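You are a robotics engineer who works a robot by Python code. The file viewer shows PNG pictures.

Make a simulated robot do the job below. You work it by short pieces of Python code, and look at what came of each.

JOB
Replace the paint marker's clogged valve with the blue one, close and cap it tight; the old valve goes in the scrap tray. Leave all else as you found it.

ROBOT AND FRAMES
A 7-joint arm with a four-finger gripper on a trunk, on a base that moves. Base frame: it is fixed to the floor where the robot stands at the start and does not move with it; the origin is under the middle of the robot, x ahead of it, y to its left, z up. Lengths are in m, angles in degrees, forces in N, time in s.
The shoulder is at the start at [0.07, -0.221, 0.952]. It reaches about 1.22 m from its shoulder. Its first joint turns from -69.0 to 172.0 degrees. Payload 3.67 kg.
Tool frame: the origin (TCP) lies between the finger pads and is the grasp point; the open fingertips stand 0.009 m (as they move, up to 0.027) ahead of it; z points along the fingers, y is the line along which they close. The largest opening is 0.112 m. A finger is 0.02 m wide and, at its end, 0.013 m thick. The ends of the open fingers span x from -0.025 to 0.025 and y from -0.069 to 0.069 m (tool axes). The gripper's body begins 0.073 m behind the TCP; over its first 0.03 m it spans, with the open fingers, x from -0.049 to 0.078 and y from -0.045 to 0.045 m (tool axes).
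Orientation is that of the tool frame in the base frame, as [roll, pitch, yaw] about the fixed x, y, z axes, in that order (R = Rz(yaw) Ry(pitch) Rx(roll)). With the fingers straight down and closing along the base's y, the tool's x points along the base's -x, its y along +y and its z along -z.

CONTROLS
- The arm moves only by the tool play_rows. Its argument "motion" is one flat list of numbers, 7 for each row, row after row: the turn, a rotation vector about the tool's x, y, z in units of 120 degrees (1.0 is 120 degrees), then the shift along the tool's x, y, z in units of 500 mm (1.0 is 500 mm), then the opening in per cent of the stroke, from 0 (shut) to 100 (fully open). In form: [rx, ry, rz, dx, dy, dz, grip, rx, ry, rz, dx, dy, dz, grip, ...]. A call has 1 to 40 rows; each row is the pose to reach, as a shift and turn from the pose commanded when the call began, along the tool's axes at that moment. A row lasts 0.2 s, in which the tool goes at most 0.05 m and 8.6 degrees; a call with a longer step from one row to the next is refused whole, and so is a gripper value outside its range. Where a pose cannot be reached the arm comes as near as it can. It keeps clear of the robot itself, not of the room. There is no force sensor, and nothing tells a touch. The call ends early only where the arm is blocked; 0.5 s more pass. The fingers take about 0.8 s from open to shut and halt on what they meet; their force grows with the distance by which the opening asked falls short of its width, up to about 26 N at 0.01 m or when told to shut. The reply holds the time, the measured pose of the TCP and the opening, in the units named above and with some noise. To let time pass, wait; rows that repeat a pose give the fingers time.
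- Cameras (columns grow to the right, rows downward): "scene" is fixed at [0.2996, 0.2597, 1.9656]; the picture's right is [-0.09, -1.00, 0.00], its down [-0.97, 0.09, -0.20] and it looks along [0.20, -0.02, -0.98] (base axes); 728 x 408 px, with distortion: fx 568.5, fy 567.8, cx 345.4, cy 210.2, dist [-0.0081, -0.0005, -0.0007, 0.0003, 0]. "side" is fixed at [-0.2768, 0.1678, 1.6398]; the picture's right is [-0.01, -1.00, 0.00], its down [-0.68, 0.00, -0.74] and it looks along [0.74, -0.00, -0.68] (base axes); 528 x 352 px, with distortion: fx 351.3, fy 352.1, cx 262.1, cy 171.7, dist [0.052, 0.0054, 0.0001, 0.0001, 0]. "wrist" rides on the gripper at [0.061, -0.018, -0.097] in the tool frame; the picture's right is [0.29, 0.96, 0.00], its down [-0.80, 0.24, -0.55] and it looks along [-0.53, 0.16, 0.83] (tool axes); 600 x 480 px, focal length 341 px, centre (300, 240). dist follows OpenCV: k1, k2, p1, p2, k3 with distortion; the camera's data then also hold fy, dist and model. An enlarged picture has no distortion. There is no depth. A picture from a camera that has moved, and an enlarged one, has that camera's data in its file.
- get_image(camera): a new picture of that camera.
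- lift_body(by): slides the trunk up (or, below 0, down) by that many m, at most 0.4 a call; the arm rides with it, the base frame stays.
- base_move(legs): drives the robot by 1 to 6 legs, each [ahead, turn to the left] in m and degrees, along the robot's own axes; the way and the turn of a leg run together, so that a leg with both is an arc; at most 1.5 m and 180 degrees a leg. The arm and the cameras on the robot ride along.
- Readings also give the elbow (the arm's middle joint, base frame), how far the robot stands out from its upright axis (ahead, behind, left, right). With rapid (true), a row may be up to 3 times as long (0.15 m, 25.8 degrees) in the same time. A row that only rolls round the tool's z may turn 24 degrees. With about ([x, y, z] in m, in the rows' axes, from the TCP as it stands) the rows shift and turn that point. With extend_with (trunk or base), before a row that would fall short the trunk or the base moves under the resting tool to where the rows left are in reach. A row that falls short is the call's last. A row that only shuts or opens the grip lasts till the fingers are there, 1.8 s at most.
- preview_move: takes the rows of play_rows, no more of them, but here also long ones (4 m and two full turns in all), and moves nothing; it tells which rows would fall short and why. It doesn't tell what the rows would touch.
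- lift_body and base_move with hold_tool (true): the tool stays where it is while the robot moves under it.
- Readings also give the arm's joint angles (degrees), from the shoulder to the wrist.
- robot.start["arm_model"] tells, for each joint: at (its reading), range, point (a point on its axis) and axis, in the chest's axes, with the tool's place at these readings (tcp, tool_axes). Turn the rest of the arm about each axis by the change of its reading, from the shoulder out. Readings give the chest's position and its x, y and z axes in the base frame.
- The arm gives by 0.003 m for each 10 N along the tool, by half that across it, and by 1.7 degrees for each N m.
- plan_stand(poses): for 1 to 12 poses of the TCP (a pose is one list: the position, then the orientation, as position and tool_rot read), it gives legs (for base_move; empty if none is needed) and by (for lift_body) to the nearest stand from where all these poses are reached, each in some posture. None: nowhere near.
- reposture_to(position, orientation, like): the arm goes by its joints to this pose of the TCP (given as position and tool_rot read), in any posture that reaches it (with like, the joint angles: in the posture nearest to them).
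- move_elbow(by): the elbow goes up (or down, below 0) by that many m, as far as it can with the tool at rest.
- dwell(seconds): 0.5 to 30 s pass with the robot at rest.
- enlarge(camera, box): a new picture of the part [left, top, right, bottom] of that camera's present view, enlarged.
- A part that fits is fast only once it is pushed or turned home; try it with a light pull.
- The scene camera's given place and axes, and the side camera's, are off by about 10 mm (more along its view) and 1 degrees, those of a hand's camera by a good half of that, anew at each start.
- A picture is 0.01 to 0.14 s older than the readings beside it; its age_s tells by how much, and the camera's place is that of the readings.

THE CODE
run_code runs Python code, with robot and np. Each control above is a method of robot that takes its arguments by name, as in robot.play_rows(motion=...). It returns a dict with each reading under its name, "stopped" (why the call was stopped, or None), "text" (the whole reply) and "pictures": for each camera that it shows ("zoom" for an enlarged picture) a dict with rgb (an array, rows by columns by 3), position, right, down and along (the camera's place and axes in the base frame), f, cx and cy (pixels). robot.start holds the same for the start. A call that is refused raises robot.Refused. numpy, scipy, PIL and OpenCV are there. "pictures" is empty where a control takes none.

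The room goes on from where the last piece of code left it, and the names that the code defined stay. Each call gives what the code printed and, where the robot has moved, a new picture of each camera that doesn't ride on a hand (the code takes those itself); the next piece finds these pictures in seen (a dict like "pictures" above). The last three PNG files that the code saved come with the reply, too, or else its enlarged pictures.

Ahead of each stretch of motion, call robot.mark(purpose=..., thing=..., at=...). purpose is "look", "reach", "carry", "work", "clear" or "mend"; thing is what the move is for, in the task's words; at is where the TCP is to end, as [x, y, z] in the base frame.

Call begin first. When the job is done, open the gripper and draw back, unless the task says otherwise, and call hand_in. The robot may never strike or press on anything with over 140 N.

Request:
begin()

```text
The code runs in /workdir/runs/start0.
t: 0.0
position: [0.5693, -0.4635, 1.0033]
tool_rot: [-180.0, 0.1, 179.9]
opening: 0.1119
joint angles: [169.6, 2.9, -26.9, 112.4, 2.5, -57.0, -28.3]
elbow: [0.197, -0.2643, 1.4533]
trunk travel left (down, up): [-0.4, 0.44]
robot x, y, heading: [0.0011, 0.0001, 0.1]
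stands out: [0.636, 0.28, 0.3, 0.542]
chest position: [-0.0002, 0.0001, 0.9522]
chest axes: [[1.0, 0.0, -0.0001], [0.0, 1.0, 0.0004], [0.0001, -0.0004, 1.0]]
at 0 s; pictures: scene, side
```

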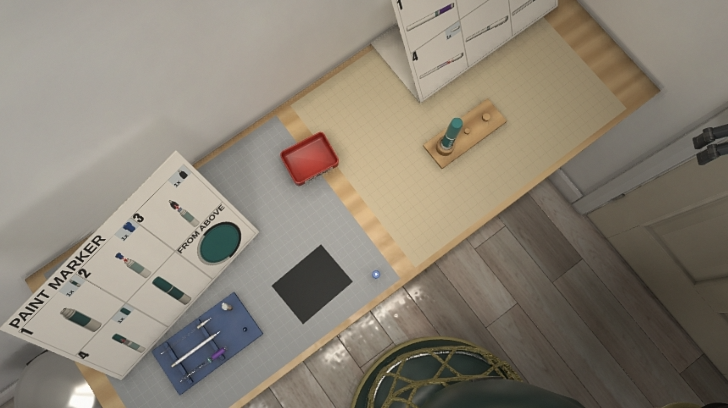

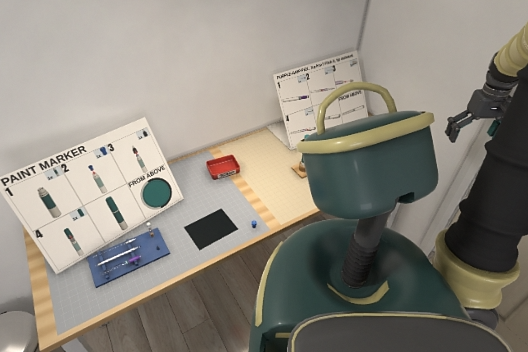

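```python
from PIL import Image
import cv2
print(robot.start.keys())
print(robot.start['arm_model'])
def save(p,name):
    Image.fromarray(np.asarray(p['rgb']).astype(np.uint8)).save(name)
def zoom(cam,box,name):
    r=robot.enlarge(camera=cam,box=box)
    p=r['pictures']['zoom']; save(p,name); print(name,p['rgb'].shape,{k:v for k,v in p.items() if k!='rgb'}); return p
z1=zoom('scene',[0,140,270,390],'z1.png')
z2=zoom('scene',[410,85,520,180],'z2.png')
z3=zoom('side',[0,110,200,280],'z3.png')
```

```text
dict_keys(['stopped', 'text', 't', 'position', 'tool_rot', 'opening', 'joint angles', 'elbow', 'trunk travel left (down, up)', 'robot x, y, heading', 'stands out', 'chest position', 'chest axes', 'pictures', 'arm_model'])
{'at': [169.6, 2.86, -26.87, 112.37, 2.55, -57.0, -28.33], 'range': [[-66.0, 170.0], [-23.0, 147.0], [-147.0, 147.0], [2.0, 144.0], [-164.0, 164.0], [-115.0, 115.0], [-172.0, 172.0]], 'point': [[0.0699, -0.1358, 0.0001], [0.0699, -0.2211, 0.0002], [0.098, -0.2288, 0.1534], [0.1955, -0.2634, 0.5043], [0.3273, -0.3326, 0.4516], [0.5685, -0.4627, 0.2743], [0.5686, -0.4628, 0.2193]], 'axis': [[0.0, -1.0, 0.0004], [0.9836, -0.0001, -0.1805], [0.1802, -0.0496, 0.9824], [0.4526, 0.8909, -0.0381], [0.739, -0.3986, -0.5431], [-0.4743, -0.8804, 0.0008], [0.0011, -0.0015, -1.0]], 'slides': [False, False, False, False, False, False, False], 'tcp': [0.5687, -0.463, 0.0528], 'tool_axes': [[-1.0, -0.0003, -0.0011], [-0.0003, 1.0, -0.0015], [0.0011, -0.0015, -1.0]]}
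z1.png (409, 728, 3) {'position': array([0.2996, 0.2597, 1.9656]), 'right': array([-0.0907, -0.9959,  0.    ]), 'down': array([-0.9747,  0.0888, -0.205 ]), 'along': array([ 0.2042, -0.0186, -0.9788]), 'f': 924.0, 'cx': 628.9, 'cy': 114.2, 'age_s': 0.08}
z2.png (409, 728, 3) {'position': array([0.2996, 0.2597, 1.9656]), 'right': array([-0.0907, -0.9959,  0.    ]), 'down': array([-0.9747,  0.0888, -0.205 ]), 'along': array([ 0.2042, -0.0186, -0.9788]), 'f': 2442.2, 'cx': -150.2, 'cy': 538.4, 'age_s': 0.08}
z3.png (354, 528, 3) {'position': array([-0.2768,  0.1678,  1.6398]), 'right': array([-0.0063, -1.    ,  0.    ]), 'down': array([-0.6753,  0.0042, -0.7375]), 'along': array([ 0.7375, -0.0046, -0.6753]), 'f': 737.1, 'cx': 560.3, 'cy': 128.7, 'age_s': 0.078}
at 0 s; pictures: z1.png, z2.png, z3.png
```

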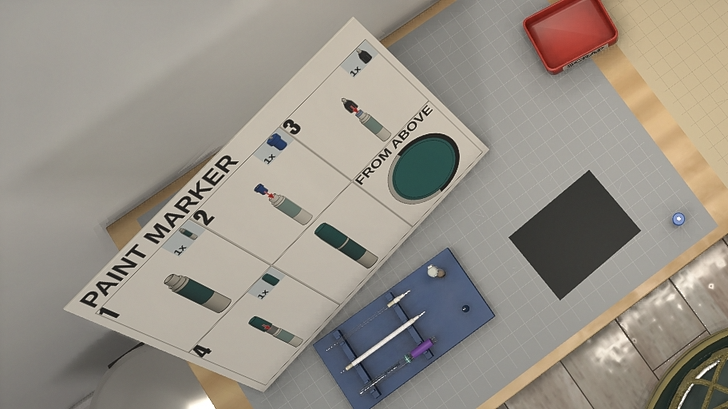

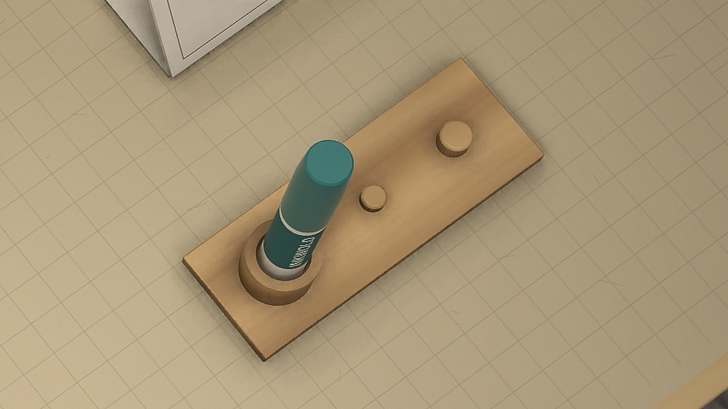

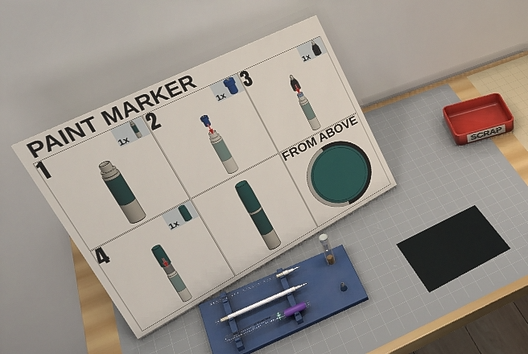

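```python
z=zoom('side',[25,160,85,215],'z1.png')
z=zoom('side',[70,135,125,200],'z2.png')
z=zoom('side',[115,122,170,185],'z3.png')
```

```text
z1.png (354, 528, 3) {'position': array([-0.2768,  0.1678,  1.6398]), 'right': array([-0.0063, -1.    ,  0.    ]), 'down': array([-0.6753,  0.0042, -0.7375]), 'along': array([ 0.7375, -0.0046, -0.6753]), 'f': 2297.8, 'cx': 1592.9, 'cy': 75.6, 'age_s': 0.078}
z2.png (354, 528, 3) {'position': array([-0.2768,  0.1678,  1.6398]), 'right': array([-0.0063, -1.    ,  0.    ]), 'down': array([-0.6753,  0.0042, -0.7375]), 'along': array([ 0.7375, -0.0046, -0.6753]), 'f': 1934.2, 'cx': 1159.2, 'cy': 199.8, 'age_s': 0.078}
z3.png (354, 528, 3) {'position': array([-0.2768,  0.1678,  1.6398]), 'right': array([-0.0063, -1.    ,  0.    ]), 'down': array([-0.6753,  0.0042, -0.7375]), 'along': array([ 0.7375, -0.0046, -0.6753]), 'f': 1989.7, 'cx': 936.5, 'cy': 279.4, 'age_s': 0.078}
at 0 s; pictures: z1.png, z2.png, z3.png
```

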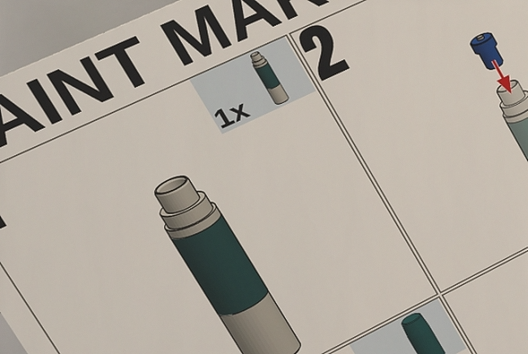

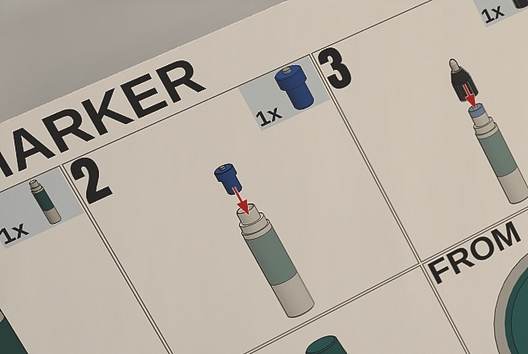

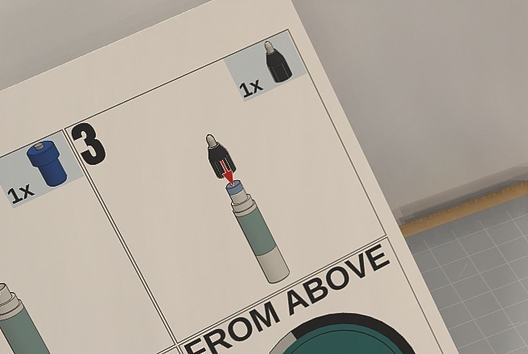

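```python
z=zoom('scene',[95,210,175,290],'z1.png')
z=zoom('scene',[150,160,230,240],'z2.png')
z=zoom('scene',[50,265,170,365],'z3.png')
```

```text
z1.png (409, 728, 3) {'position': array([0.2996, 0.2597, 1.9656]), 'right': array([-0.0907, -0.9959,  0.    ]), 'down': array([-0.9747,  0.0888, -0.205 ]), 'along': array([ 0.2042, -0.0186, -0.9788]), 'f': 2890.9, 'cx': 1435.9, 'cy': 0.8, 'age_s': 0.08}
z2.png (409, 728, 3) {'position': array([0.2996, 0.2597, 1.9656]), 'right': array([-0.0907, -0.9959,  0.    ]), 'down': array([-0.9747,  0.0888, -0.205 ]), 'along': array([ 0.2042, -0.0186, -0.9788]), 'f': 2897.1, 'cx': 1156.6, 'cy': 255.9, 'age_s': 0.08}
z3.png (409, 728, 3) {'position': array([0.2996, 0.2597, 1.9656]), 'right': array([-0.0907, -0.9959,  0.    ]), 'down': array([-0.9747,  0.0888, -0.205 ]), 'along': array([ 0.2042, -0.0186, -0.9788]), 'f': 2306.5, 'cx': 1321.6, 'cy': -223.2, 'age_s': 0.08}
at 0 s; pictures: z1.png, z2.png, z3.png
```

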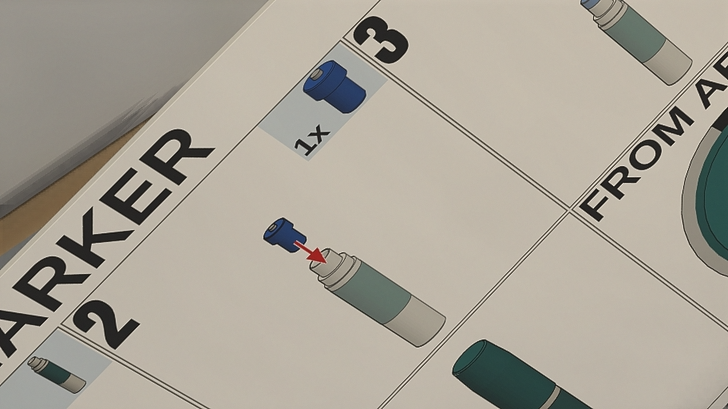

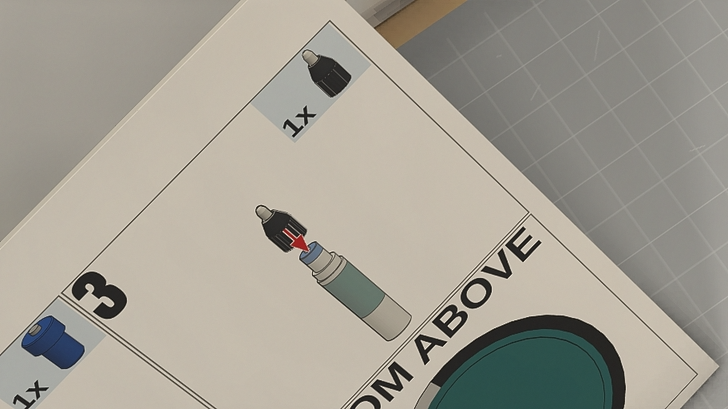

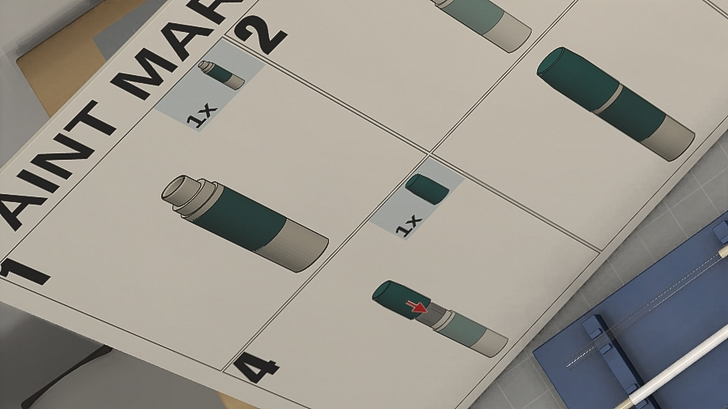

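```python
z=zoom('scene',[345,255,405,295],'z1.png')
z=zoom('side',[230,205,280,240],'z2.png')
z=zoom('side',[260,130,340,195],'z3.png')
```

```text
z1.png (409, 728, 3) {'position': array([0.2996, 0.2597, 1.9656]), 'right': array([-0.0907, -0.9959,  0.    ]), 'down': array([-0.9747,  0.0888, -0.205 ]), 'along': array([ 0.2042, -0.0186, -0.9788]), 'f': 5800.3, 'cx': 61.7, 'cy': -458.1, 'age_s': 0.08}
z2.png (354, 528, 3) {'position': array([-0.2768,  0.1678,  1.6398]), 'right': array([-0.0063, -1.    ,  0.    ]), 'down': array([-0.6753,  0.0042, -0.7375]), 'along': array([ 0.7375, -0.0046, -0.6753]), 'f': 3578.6, 'cx': 336.0, 'cy': -338.5, 'age_s': 0.078}
z3.png (354, 528, 3) {'position': array([-0.2768,  0.1678,  1.6398]), 'right': array([-0.0063, -1.    ,  0.    ]), 'down': array([-0.6753,  0.0042, -0.7375]), 'along': array([ 0.7375, -0.0046, -0.6753]), 'f': 1919.6, 'cx': 57.5, 'cy': 227.3, 'age_s': 0.078}
at 0 s; pictures: z1.png, z2.png, z3.png
```

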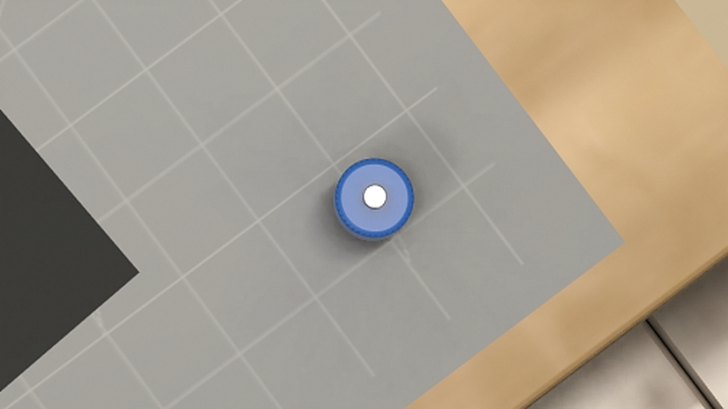

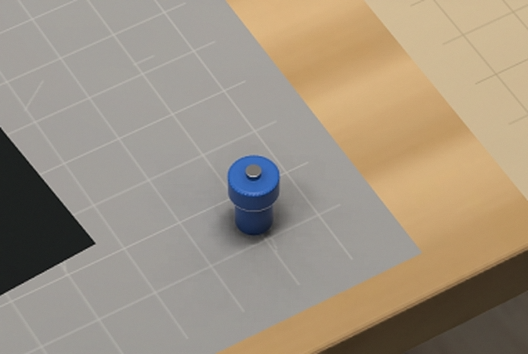

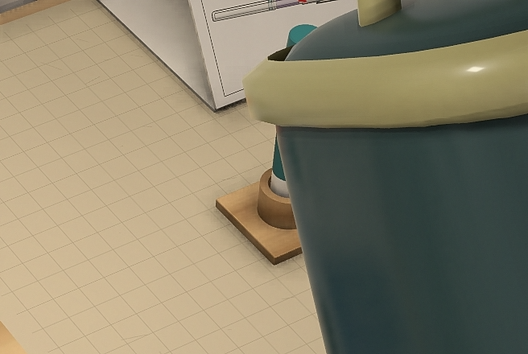

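```python
def ray(p,u,v):
    d=np.array(p['along'])+np.array(p['right'])*(u-p['cx'])/p['f']+np.array(p['down'])*(v-p['cy'])/p['f']
    return np.array(p['position'],float), d/np.linalg.norm(d)
def tri(*rays):
    A=np.zeros((3,3));b=np.zeros(3)
    for o,d in rays:
        M=np.eye(3)-np.outer(d,d);A+=M;b+=M@o
    x=np.linalg.solve(A,b)
    return x,[float(np.linalg.norm((np.eye(3)-np.outer(d,d))@(x-o))) for o,d in rays]
def onz(p,u,v,z):
    o,d=ray(p,u,v); return o+d*(z-o[2])/d[2]
def proj(p,X):
    d=np.array(X)-np.array(p['position']); z=d@np.array(p['along'])
    return np.array([p['cx']+p['f']*(d@np.array(p['right']))/z,p['cy']+p['f']*(d@np.array(p['down']))/z])
np.set_printoptions(precision=4,suppress=True)
a=zoom('scene',[345,255,405,295],'z1.png')
b=zoom('side',[230,205,280,240],'z2.png')
print('valve top',tri(ray(a,374.5,196.5),ray(b,253.5,171)))
print('black corner',tri(ray(a,139,271),ray(b,95,243)))
print('mat corner',tri(ray(a,623,241),ray(b,422,254)))
c=zoom('side',[260,130,340,195],'z3.png')
d=zoom('scene',[410,85,520,180],'z2.png')
print('stand c1',tri(ray(d,182,260),ray(c,216,203)))
print('stand c2',tri(ray(d,264,357),ray(c,275,259)))
print('cap top',tri(ray(d,330,162),ray(c,303,34)))
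e=zoom('scene',[425,112,475,162],'z1.png')
f=zoom('scene',[430,135,462,162],'z2.png')
g=zoom('side',[285,155,315,185],'z3.png')
```

```text
z1.png (409, 728, 3) {'position': array([0.2996, 0.2597, 1.9656]), 'right': array([-0.0907, -0.9959,  0.    ]), 'down': array([-0.9747,  0.0888, -0.205 ]), 'along': array([ 0.2042, -0.0186, -0.9788]), 'f': 5800.3, 'cx': 61.7, 'cy': -458.1, 'age_s': 0.08}
z2.png (354, 528, 3) {'position': array([-0.2768,  0.1678,  1.6398]), 'right': array([-0.0063, -1.    ,  0.    ]), 'down': array([-0.6753,  0.0042, -0.7375]), 'along': array([ 0.7375, -0.0046, -0.6753]), 'f': 3578.6, 'cx': 336.0, 'cy': -338.5, 'age_s': 0.078}
valve top (array([0.4023, 0.188 , 0.8138]), [6.496346110241127e-05, 6.496346110240955e-05])
black corner (array([0.3937, 0.2355, 0.7911]), [4.784441146127136e-06, 4.784441146110291e-06])
mat corner (array([0.391 , 0.1377, 0.7886]), [0.0002892616468419915, 0.0002892616468420378])
z3.png (354, 528, 3) {'position': array([-0.2768,  0.1678,  1.6398]), 'right': array([-0.0063, -1.    ,  0.    ]), 'down': array([-0.6753,  0.0042, -0.7375]), 'along': array([ 0.7375, -0.0046, -0.6753]), 'f': 1919.6, 'cx': 57.5, 'cy': 227.3, 'age_s': 0.078}
z2.png (409, 728, 3) {'position': array([0.2996, 0.2597, 1.9656]), 'right': array([-0.0907, -0.9959,  0.    ]), 'down': array([-0.9747,  0.0888, -0.205 ]), 'along': array([ 0.2042, -0.0186, -0.9788]), 'f': 2442.2, 'cx': -150.2, 'cy': 538.4, 'age_s': 0.08}
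stand c1 (array([0.6717, 0.0574, 0.7924]), [0.0006295300195474815, 0.0006295300195475218])
stand c2 (array([0.6177, 0.0229, 0.7922]), [0.0003994138498215219, 0.00039941384982159124])
cap top (array([0.6654, 0.012 , 0.9361]), [0.0001981509751912212, 0.00019815097519125115])
z1.png (409, 728, 3) {'position': array([0.2996, 0.2597, 1.9656]), 'right': array([-0.0907, -0.9959,  0.    ]), 'down': array([-0.9747,  0.0888, -0.205 ]), 'along': array([ 0.2042, -0.0186, -0.9788]), 'f': 4640.2, 'cx': -489.9, 'cy': 802.8, 'age_s': 0.08}
z2.png (409, 728, 3) {'position': array([0.2996, 0.2597, 1.9656]), 'right': array([-0.0907, -0.9959,  0.    ]), 'down': array([-0.9747,  0.0888, -0.205 ]), 'along': array([ 0.2042, -0.0186, -0.9788]), 'f': 8555.4, 'cx': -1150.2, 'cy': 1134.0, 'age_s': 0.08}
z3.png (354, 528, 3) {'position': array([-0.2768,  0.1678,  1.6398]), 'right': array([-0.0063, -1.    ,  0.    ]), 'down': array([-0.6753,  0.0042, -0.7375]), 'along': array([ 0.7375, -0.0046, -0.6753]), 'f': 4152.3, 'cx': -183.6, 'cy': 197.2, 'age_s': 0.078}
at 0 s; pictures: z1.png, z2.png, z3.png
```

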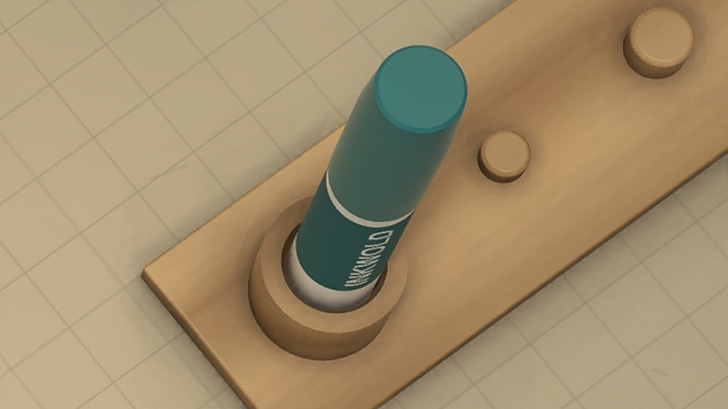

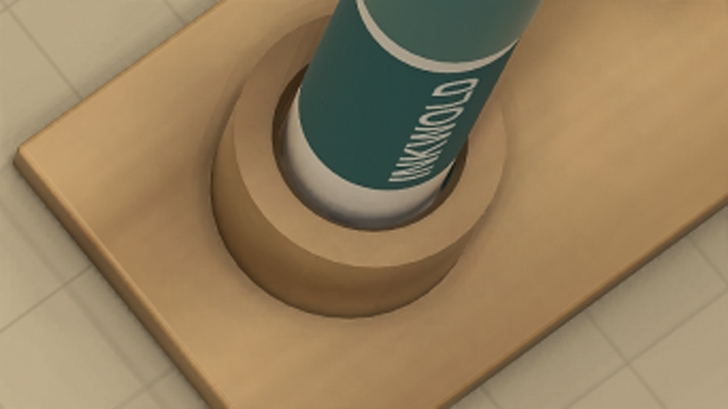

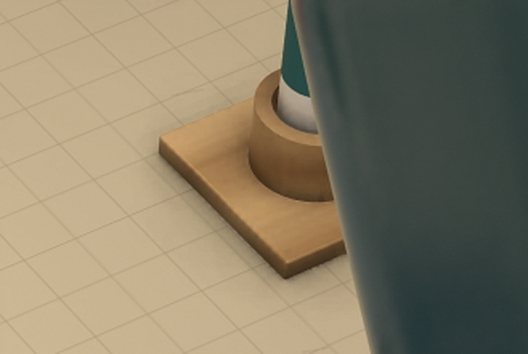

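```python
r=robot.get_image(camera='wrist'); w=r['pictures']['wrist']; save(w,'z1.png'); print({k:v for k,v in w.items() if k!='rgb'}); print(r['text'])
zoom('side',[430,60,528,160],'z2.png')
zoom('scene',[648,105,728,185],'z3.png');
```

```text
{'position': array([ 0.5081, -0.4825,  1.101 ]), 'right': array([-0.2879,  0.9576,  0.0004]), 'down': array([0.7969, 0.2393, 0.5547]), 'along': array([ 0.531 ,  0.1601, -0.832 ]), 'f': 341.4, 'cx': 300.0, 'cy': 240.0, 'age_s': 0.026}
taken
z2.png (354, 528, 3) {'position': array([-0.2768,  0.1678,  1.6398]), 'right': array([-0.0063, -1.    ,  0.    ]), 'down': array([-0.6753,  0.0042, -0.7375]), 'along': array([ 0.7375, -0.0046, -0.6753]), 'f': 1266.0, 'cx': -434.5, 'cy': 394.9, 'age_s': 0.078}
z3.png (409, 728, 3) {'position': array([0.2996, 0.2597, 1.9656]), 'right': array([-0.0907, -0.9959,  0.    ]), 'down': array([-0.9747,  0.0888, -0.205 ]), 'along': array([ 0.2042, -0.0186, -0.9788]), 'f': 2890.9, 'cx': -1240.1, 'cy': 536.3, 'age_s': 0.08}
at 0 s; pictures: z1.png, z2.png, z3.png
```

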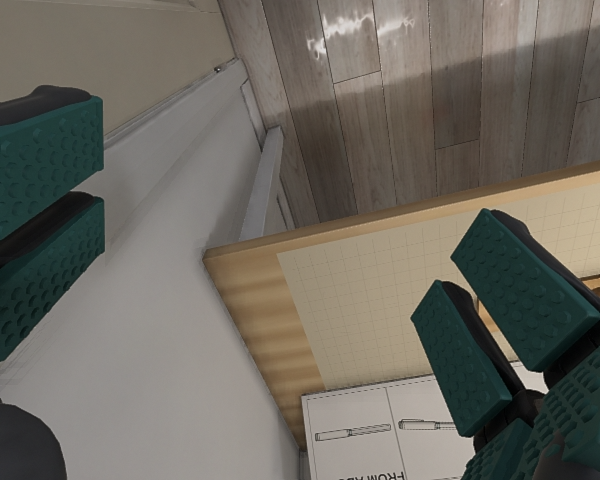

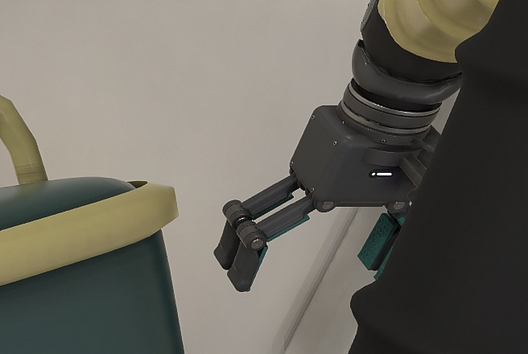

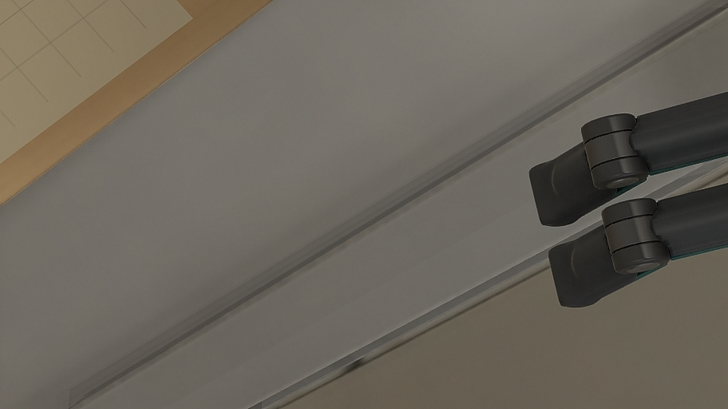

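```python
zoom('side',[272,48,368,112],'z1.png')
zoom('scene',[390,0,560,100],'z2.png')
zoom('scene',[155,160,200,205],'z3.png')
from scipy.spatial.transform import Rotation as Rot
def Rm(rpy): return Rot.from_euler('xyz',rpy,degrees=True).as_matrix()
S=robot.start
R0=Rm(S['tool_rot']);P0=np.array(S['position'])
def totool(p,P,R):
    q=dict(p); q['position']=R.T@(np.array(p['position'])-P)
    for k in('right','down','along'): q[k]=R.T@np.array(p[k])
    return q
wt=totool(w,P0,R0); print({k:v for k,v in wt.items() if k!='rgb'})
def ony(p,u,v,y):
    o,d=ray(p,u,v); return o+d*(y-o[1])/d[1]
for uv in [(103,97),(103,170),(104,198),(104,251)]: print(ony(wt,*uv,-0.056))
for uv in [(484,209),(450,257),(439,281),(411,318),(598,318),(540,371),(510,399),(463,436)]: print(ony(wt,*uv,0.056))
```

```text
z1.png (354, 528, 3) {'position': array([-0.2768,  0.1678,  1.6398]), 'right': array([-0.0063, -1.    ,  0.    ]), 'down': array([-0.6753,  0.0042, -0.7375]), 'along': array([ 0.7375, -0.0046, -0.6753]), 'f': 1943.9, 'cx': -54.6, 'cy': 679.9, 'age_s': 0.078}
z2.png (409, 728, 3) {'position': array([0.2996, 0.2597, 1.9656]), 'right': array([-0.0907, -0.9959,  0.    ]), 'down': array([-0.9747,  0.0888, -0.205 ]), 'along': array([ 0.2042, -0.0186, -0.9788]), 'f': 2314.2, 'cx': -164.1, 'cy': 857.7, 'age_s': 0.08}
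z3.png (409, 728, 3) {'position': array([0.2996, 0.2597, 1.9656]), 'right': array([-0.0907, -0.9959,  0.    ]), 'down': array([-0.9747,  0.0888, -0.205 ]), 'along': array([ 0.2042, -0.0186, -0.9788]), 'f': 5155.8, 'cx': 1888.2, 'cy': 455.5, 'age_s': 0.08}
{'position': array([ 0.061 , -0.0191, -0.0978]), 'right': array([ 0.2896,  0.9571, -0.0009]), 'down': array([-0.7974,  0.2407, -0.5533]), 'along': array([-0.5293,  0.161 ,  0.8329]), 'f': 341.4, 'cx': 300.0, 'cy': 240.0, 'age_s': 0.026}
[ 0.0338 -0.056  -0.0179]
[ 0.0164 -0.056  -0.0185]
[ 0.0083 -0.056  -0.0182]
[-0.0089 -0.056  -0.0188]
[0.0265 0.056  0.0034]
[0.0051 0.056  0.0041]
[-0.0047  0.056   0.0015]
[-0.0269  0.056   0.0028]
[ 0.0282  0.056  -0.0474]
[ 0.0098  0.056  -0.0475]
[-0.002   0.056  -0.0477]
[-0.0233  0.056  -0.0467]
at 0 s; pictures: z1.png, z2.png, z3.png
```

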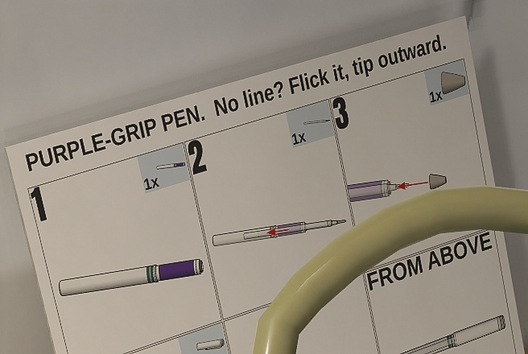

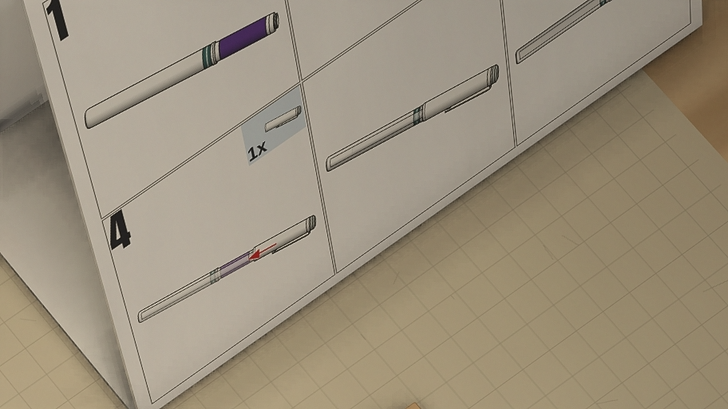

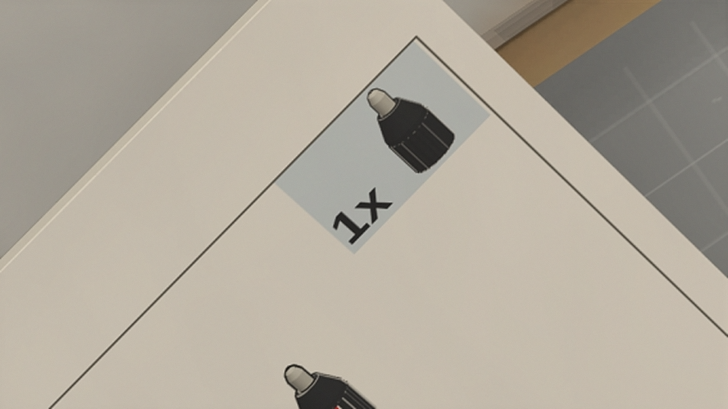

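```python
fl=zoom('wrist',[0,75,240,267],'z1.png')
fr=zoom('wrist',[380,190,600,366],'z2.png')
fr2=zoom('wrist',[380,300,600,476],'z3.png')
```

```text
z1.png (480, 600, 3) {'position': array([ 0.5081, -0.4825,  1.101 ]), 'right': array([-0.2879,  0.9576,  0.0004]), 'down': array([0.7969, 0.2393, 0.5547]), 'along': array([ 0.531 ,  0.1601, -0.832 ]), 'f': 853.4, 'cx': 750.0, 'cy': 412.5, 'age_s': 0.026}
z2.png (480, 600, 3) {'position': array([ 0.5081, -0.4825,  1.101 ]), 'right': array([-0.2879,  0.9576,  0.0004]), 'down': array([0.7969, 0.2393, 0.5547]), 'along': array([ 0.531 ,  0.1601, -0.832 ]), 'f': 931.0, 'cx': -218.2, 'cy': 136.4, 'age_s': 0.026}
z3.png (480, 600, 3) {'position': array([ 0.5081, -0.4825,  1.101 ]), 'right': array([-0.2879,  0.9576,  0.0004]), 'down': array([0.7969, 0.2393, 0.5547]), 'along': array([ 0.531 ,  0.1601, -0.832 ]), 'f': 931.0, 'cx': -218.2, 'cy': -163.6, 'age_s': 0.026}
at 0 s; pictures: z1.png, z2.png, z3.png
```

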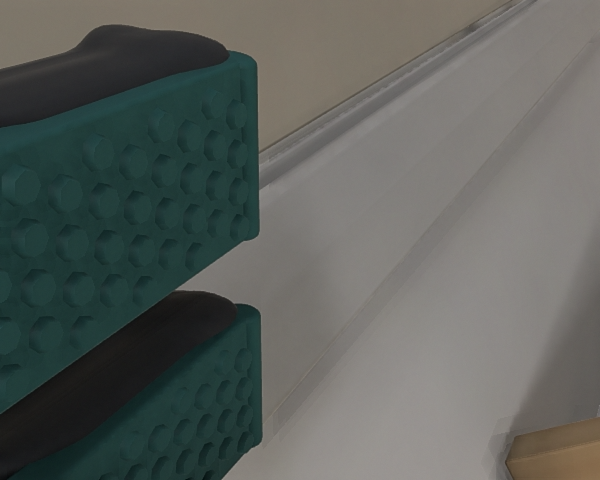

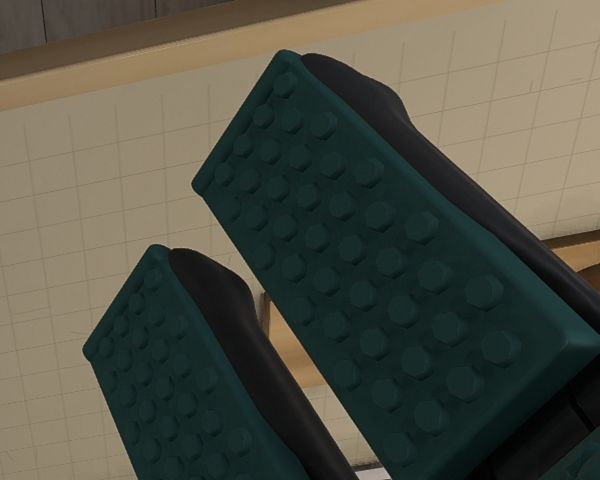

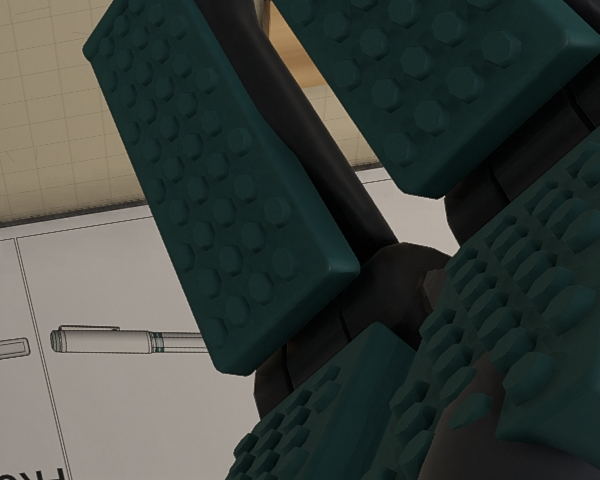

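```python
from scipy.optimize import least_squares
for i in range(4):
    r=robot.get_image(camera='wrist'); print(list(r.keys()), r['pictures']['wrist']['position'],r['pictures']['wrist']['along'])
def norm_uv(p,u,v): return np.array([(u-p['cx'])/p['f'],(v-p['cy'])/p['f']])
C0=np.array([0.061,-0.018,-0.097])
Rc0=np.array([wt['right'],wt['down'],wt['along']]).T
U,_,Vt=np.linalg.svd(Rc0);Rc0=U@Vt
obsL=[norm_uv(fl,*uv) for uv in [(257,60),(259,236),(260,311),(262,441)]]
obsR=[norm_uv(fr,*uv) for uv in [(281,50),(191,185),(151,245),(82,350)]]
def res(x):
    C=C0+x[:3];Rc=Rot.from_rotvec(x[3:6]).as_matrix()@Rc0
    a,b,Y,Z=x[6:10]
    out=[]
    for s,obs in((-1,obsL),(1,obsR)):
        for xx,o in zip((a,b,-b,-a),obs):
            q=Rc.T@(np.array([xx,s*Y,Z])-C); out+=list((q[:2]/q[2]-o)*900/2)
    out+=list(x[:3]/0.004)+list(x[3:6]/0.01)+[(Y-0.056)/0.0005,(Z-0.009)/0.001]
    return np.array(out)
s=least_squares(res,[0]*6+[0.024,0.006,0.056,0.009]);print(s.x,s.fun)
sc=S['pictures']['scene']
for n,uv,z in [('board BL',(421,101),0.787),('board BR',(557,8),0.787),('tray',(310,158),0.80),('peg1',(466.5,131),0.805),('peg2',(485.6,116.6),0.805),('marker board BR',(258,233),0.787)]:
    print(n,onz(sc,*uv,z))
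```

```text
['stopped', 'text', 'taken', 'pictures'] [ 0.5081 -0.4825  1.101 ] [ 0.531   0.1601 -0.832 ]
['stopped', 'text', 'taken', 'pictures'] [ 0.5081 -0.4825  1.101 ] [ 0.531   0.1601 -0.832 ]
['stopped', 'text', 'taken', 'pictures'] [ 0.5081 -0.4825  1.101 ] [ 0.531   0.1601 -0.832 ]
['stopped', 'text', 'taken', 'pictures'] [ 0.5081 -0.4825  1.101 ] [ 0.531   0.1601 -0.832 ]
[-0.0045  0.0046  0.0113 -0.0046  0.0078  0.0032  0.025   0.005   0.0564
  0.0083] [-0.3007 -0.2609  0.1267  0.016   0.2333  0.2853  0.2626 -0.1823  0.0148
  0.0693 -0.1385  0.322   0.0189  0.0958 -0.146  -0.3645 -1.1247  1.158
  2.8191 -0.4637  0.7776  0.3219  0.7628 -0.7048]
board BL [0.7755 0.0488 0.787 ]
board BR [ 0.9724 -0.2879  0.787 ]
tray [0.6631 0.3025 0.8   ]
peg1 [ 0.6913 -0.0372  0.805 ]
peg2 [ 0.72   -0.0827  0.805 ]
marker board BR [0.5134 0.4246 0.787 ]
at 0 s; pictures: none, as the robot has not moved
```

```python
from scipy.spatial.transform import Slerp
def Ryaw(yaw): return Rm([180,0,yaw])
class St: pass
st=St(); st.P=P0.copy(); st.R=Ryaw(180); st.g=100.0; st.log=[]; st.last=S
def rows_of(poses):
    m=[]
    for P,R,g in poses:
        rv=Rot.from_matrix(st.R.T@R).as_rotvec(degrees=True)/120
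        d=st.R.T@(np.array(P)-st.P)/0.5
        m+=[float(x) for x in rv]+[float(x) for x in d]+[float(g)]
    return m
def play(poses,**kw):
    r=robot.play_rows(motion=rows_of(poses),**kw)
    st.P=np.array(poses[-1][0],float); st.R=poses[-1][1]; st.g=poses[-1][2]; st.last=r
    Rr=Rm(r['tool_rot'])
    print('t',r['t'],'pos',r['position'],'err mm',(np.array(r['position'])-st.P)*1000,'rot err',Rot.from_matrix(Rr@st.R.T).as_rotvec(degrees=True).round(2),'open',r['opening'],'stopped',r['stopped'],'\n  q',r['joint angles'])
    if r['stopped']: print(r['text'])
    return r
def path(pts,R1=None,g=None,v=0.04,w=7.5,n=None,P_from=None,R_from=None,g_from=None,blend=0.02,gfrac=(0,1)):
    """smooth path through pts (corners rounded), eased at both ends; v: peak m per row"""
    Pa=st.P if P_from is None else np.array(P_from,float); Ra=st.R if R_from is None else R_from; ga=st.g if g_from is None else g_from
    R1=Ra if R1 is None else R1; g=ga if g is None else g
    W=[Pa]+[np.array(p,float) for p in pts]
    dense=[W[0]]
    for i in range(1,len(W)-1):
        a,b,c=W[i-1],W[i],W[i+1]
        la,lc=np.linalg.norm(b-a),np.linalg.norm(c-b)
        r_=min(blend,la/2,lc/2)
        s=b+(a-b)/la*r_; e=b+(c-b)/lc*r_
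        for t in np.linspace(0,1,12): dense.append((1-t)**2*s+2*t*(1-t)*b+t*t*e)
    dense.append(W[-1]); dense=np.array(dense)
    L=np.r_[0,np.cumsum(np.linalg.norm(np.diff(dense,axis=0),axis=1))]
    rv=Rot.from_matrix(Ra.T@R1).as_rotvec(); ang=np.degrees(np.linalg.norm(rv))
    def ease(t,k=0.25):
        vm=1/(1-k)
        return np.where(t<k,vm*t*t/(2*k),np.where(t>1-k,1-vm*(1-t)**2/(2*k),vm*(t-k/2)))
    if n is None: n=max(2,int(np.ceil(max(L[-1]/v,ang/w)/0.75)))
    out=[]
    for s in ease(np.arange(1,n+1)/n):
        P=np.array([np.interp(s*L[-1],L,dense[:,j]) for j in range(3)]) if L[-1]>1e-9 else W[-1]
        sg=min(1,max(0,(s-gfrac[0])/(gfrac[1]-gfrac[0])))
        out.append((P,Ra@Rot.from_rotvec(rv*s).as_matrix(),ga+(g-ga)*sg))
    return out
pv=robot.preview_move(motion=rows_of([([0.665,0.012,1.0],Ryaw(180),100),([0.665,0.012,0.89],Ryaw(180),100),([0.663,0.30,0.9],Ryaw(180),100),([0.402,0.188,0.83],Ryaw(180),100)]))
print(pv)
```

```text
{'stopped': None, 'text': 'every row is in reach', 'every row is in reach': '', 'pictures': {}}
at 0 s; pictures: scene, side
```

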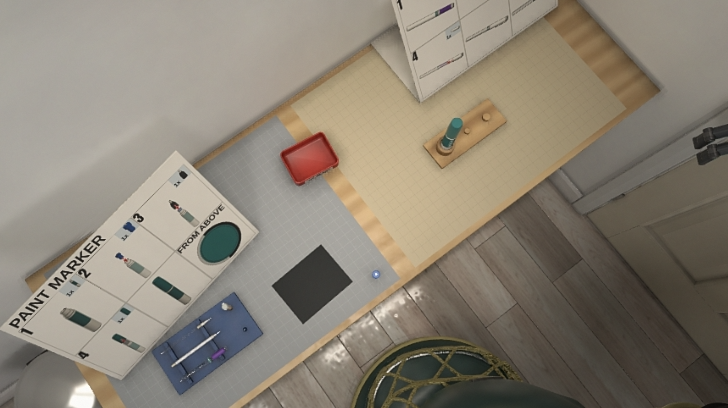

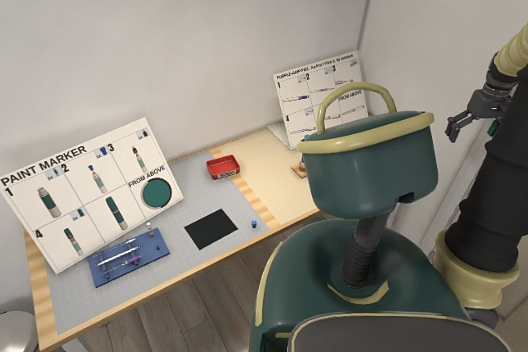

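```python
views=[]
def wpic(name=None):
    p=robot.get_image(camera='wrist')['pictures']['wrist']
    p=dict(p); p['P']=np.array(st.last['position']); p['R']=Rm(st.last['tool_rot']); p['Pc']=st.P.copy(); p['Rc']=st.R.copy(); p['open']=st.last['opening']
    views.append(p)
    if name: save(p,name)
    t=totool(p,p['P'],p['R']); print('view',len(views)-1,'cam in tool',t['position'],t['along'],t['right'])
    return p
def wz(box,name):
    p=robot.enlarge(camera='wrist',box=[float(b) for b in box])['pictures']['zoom']; save(p,name); return p
robot.mark(purpose='reach',thing="paint marker's cap",at=[0.665,0.012,0.93])
play(path([[0.650,-0.065,1.0]],R1=Ryaw(180),g=75,v=0.048))
vA=wpic('z1.png')
```

```text
t 3.2 pos [0.6508, -0.0641, 1.0005] err mm [0.8 0.9 0.5] rot err [-0.  -0.1 -0.1] open 0.0835 stopped None 
  q [166.2, -8.9, 10.5, 106.3, 7.0, -58.5, 8.7]
view 0 cam in tool [ 0.0615 -0.0199 -0.0965] [-0.5295  0.1614  0.8329] [ 0.2908  0.9568 -0.0005]
at 3 s; pictures: scene, side, z1.png
```

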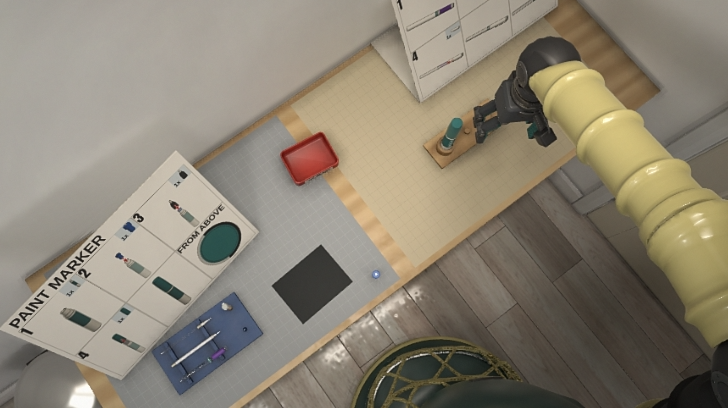

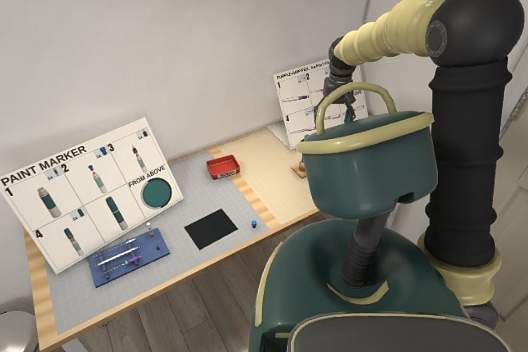

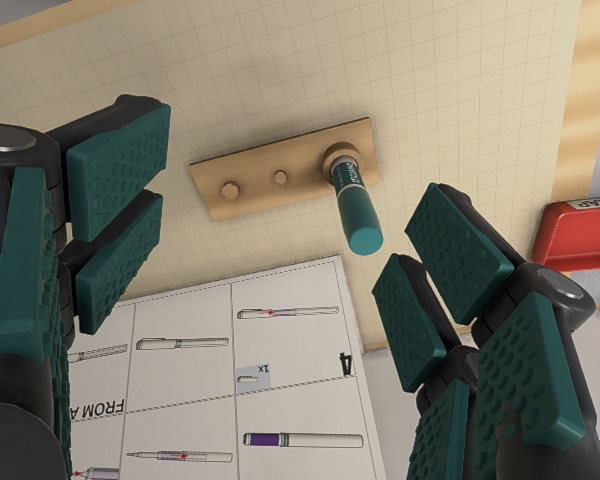

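```python
A1=wz([180,90,400,266],'z1.png')
A2=wz([300,125,410,213],'z2.png')
A3=wz([310,180,410,260],'z3.png')
```

```text
at 3 s; pictures: z1.png, z2.png, z3.png
```

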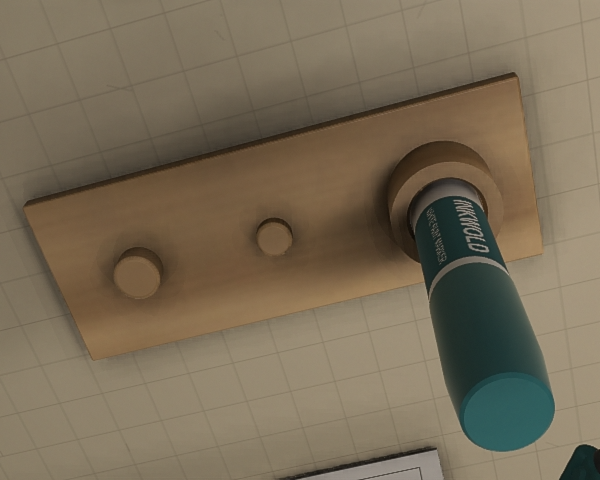

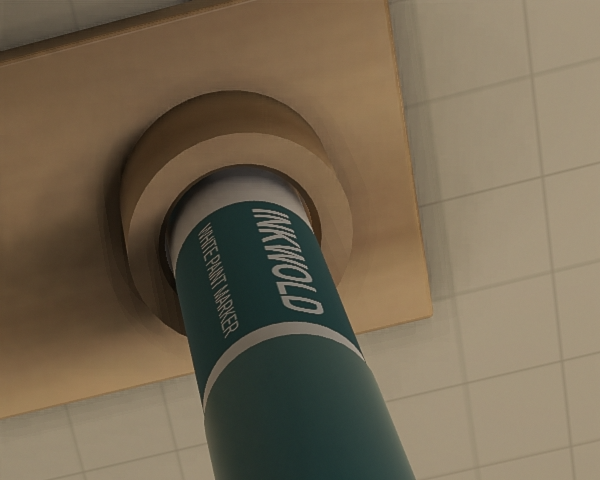

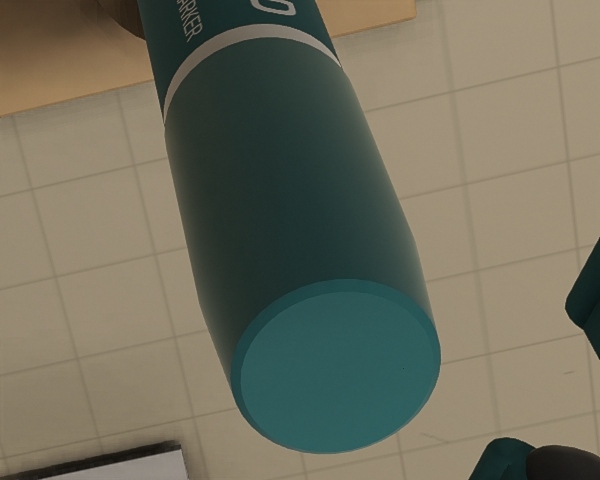

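```python
A4=wz([60,90,260,250],'z1.png')
A5=wz([340,170,540,330],'z2.png')
A6=wz([205,145,305,225],'z3.png')
```

```text
at 3 s; pictures: z1.png, z2.png, z3.png
```

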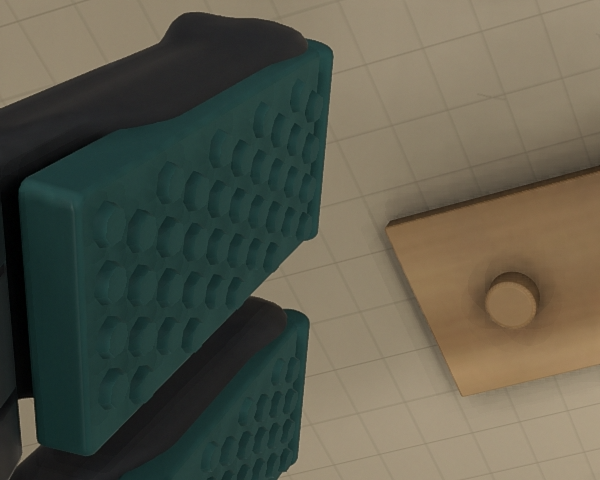

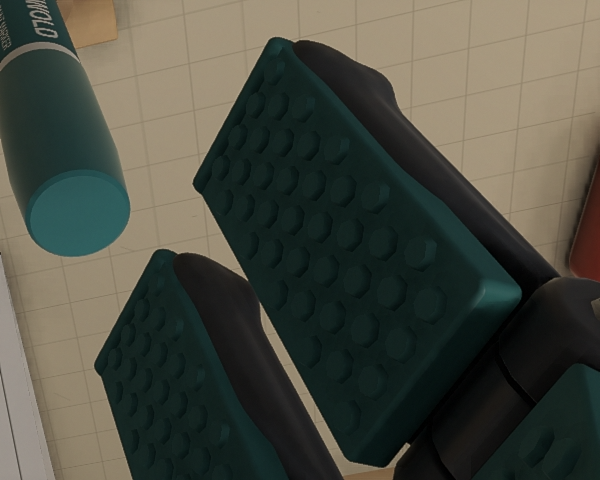

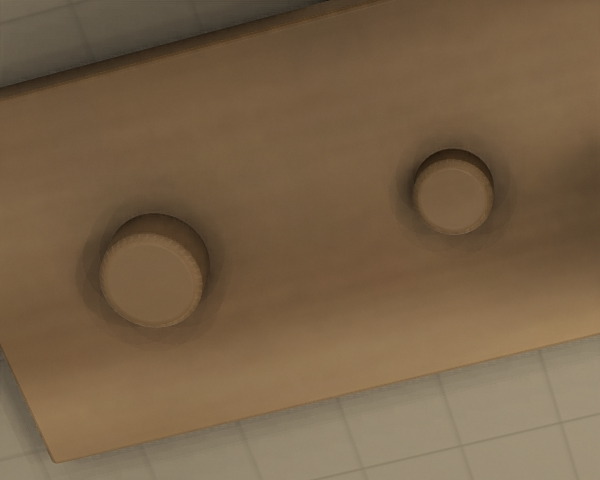

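```python
calx=s.x[:6].copy()
def corr(p,x=None):
    """apply hand-eye correction (given in tool axes) to a wrist picture's camera data"""
    x=calx if x is None else x
    Rc=np.array([p['right'],p['down'],p['along']]).T
    U,_,Vt=np.linalg.svd(Rc);Rc=U@Vt
    Rt=Rc@Rc0.T
    q=dict(p); q['position']=np.array(p['position'])+Rt@x[:3]
    Rn=Rt@Rot.from_rotvec(x[3:6]).as_matrix()@Rc0
    q['right'],q['down'],q['along']=Rn.T
    return q
print(tri(ray(corr(A3),340,372),ray(e,421,86)))
print('corner', tri(ray(corr(A1),517,76),ray(d,264,357)), tri(ray(corr(A1),542,253),ray(d,182,260)))
print('corner', tri(ray(corr(A1),24,206),ray(d,543,154)), tri(ray(corr(A1),93,359),ray(d,461,58)))
print('pegs', tri(ray(corr(A6),453,198),ray(e,505,153)), tri(ray(corr(A6),153,282),ray(e,661,36)))
```

```text
(array([ 0.6883, -0.    ,  0.901 ]), [0.009762963079291044, 0.009762963079291094])
corner (array([0.6453, 0.0124, 0.7301]), [0.010578593675791415, 0.010578593675791522]) (array([0.701 , 0.0479, 0.7415]), [0.012638215827602012, 0.012638215827602078])
corner (array([ 0.7085, -0.1285,  0.8207]), [0.009117145969087073, 0.009117145969087033]) (array([ 0.7714, -0.1032,  0.7958]), [0.008831975813438572, 0.008831975813438472])
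pegs (array([ 0.7188, -0.0542,  0.7609]), [0.011610559594322303, 0.011610559594322379]) (array([ 0.7343, -0.0947,  0.793 ]), [0.010358136421230242, 0.010358136421230195])
at 3 s; pictures: none, as the robot has not moved
```

```python
for z in (0.925,0.936,0.945): print(onz(corr(A3),340,372,z))
c=onz(corr(A3),340,372,0.936)
play(path([[c[0],c[1],0.995]],R1=Ryaw(150),g=45,v=0.04))
vB=wpic('z1.png')
```

```text
[ 0.6853 -0.0114  0.925 ]
[ 0.679 -0.016  0.936]
[ 0.6739 -0.0198  0.945 ]
t 5.3 pos [0.6793, -0.0172, 0.9948] err mm [ 0.289  -1.1722 -0.2   ] rot err [-0.09  0.05 -0.3 ] open 0.0499 stopped None 
  q [162.2, -9.6, 14.6, 100.8, 5.0, -59.7, 44.5]
view 1 cam in tool [ 0.0627 -0.0179 -0.0968] [-0.5303  0.1618  0.8322] [ 0.2897  0.9571 -0.0016]
at 5 s; pictures: scene, side, z1.png
```

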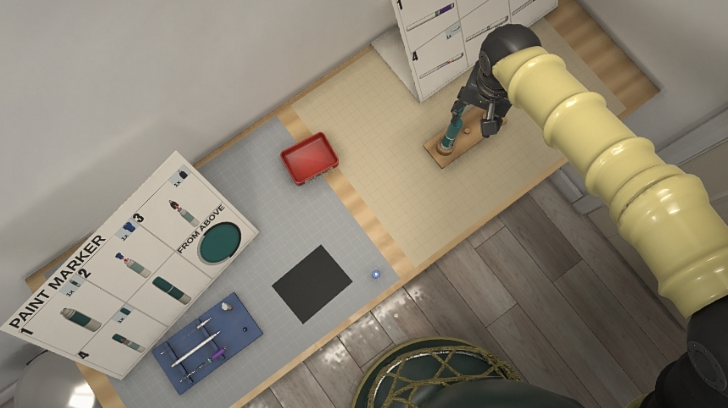

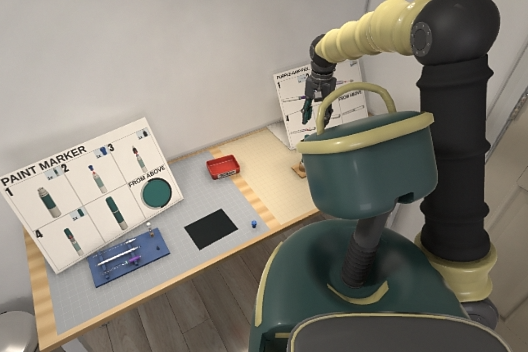

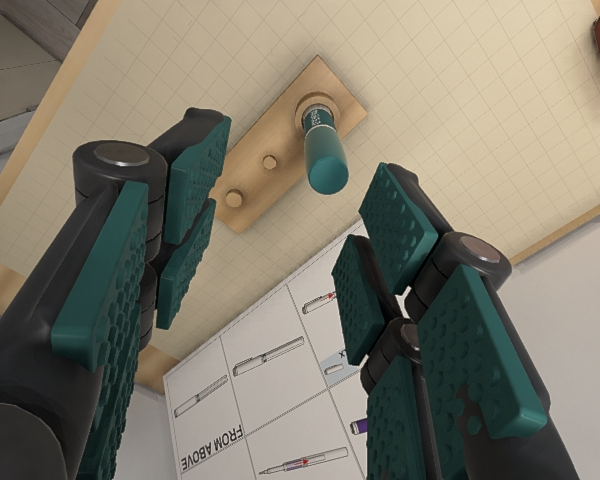

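```python
B1=wz([175,45,425,245],'z1.png')
B2=wz([275,120,375,200],'z2.png')
B3=wz([205,140,305,220],'z3.png')
```

```text
at 5 s; pictures: z1.png, z2.png, z3.png
```

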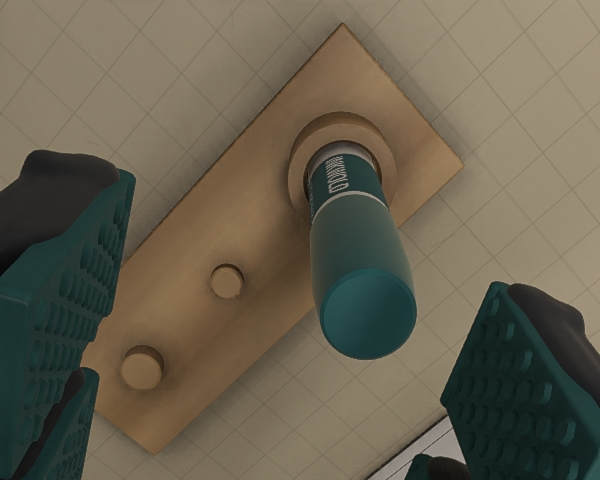

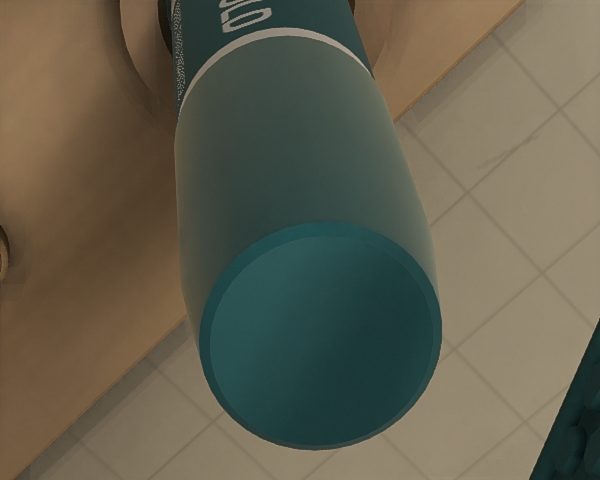

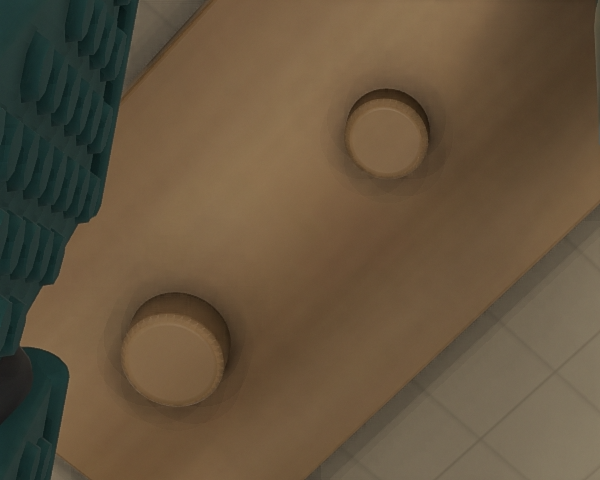

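```python
B4=wz([110,100,310,260],'z1.png')
B5=wz([290,150,465,290],'z2.png')
B6=wz([270,45,395,145],'z3.png')
```

```text
at 5 s; pictures: z1.png, z2.png, z3.png
```

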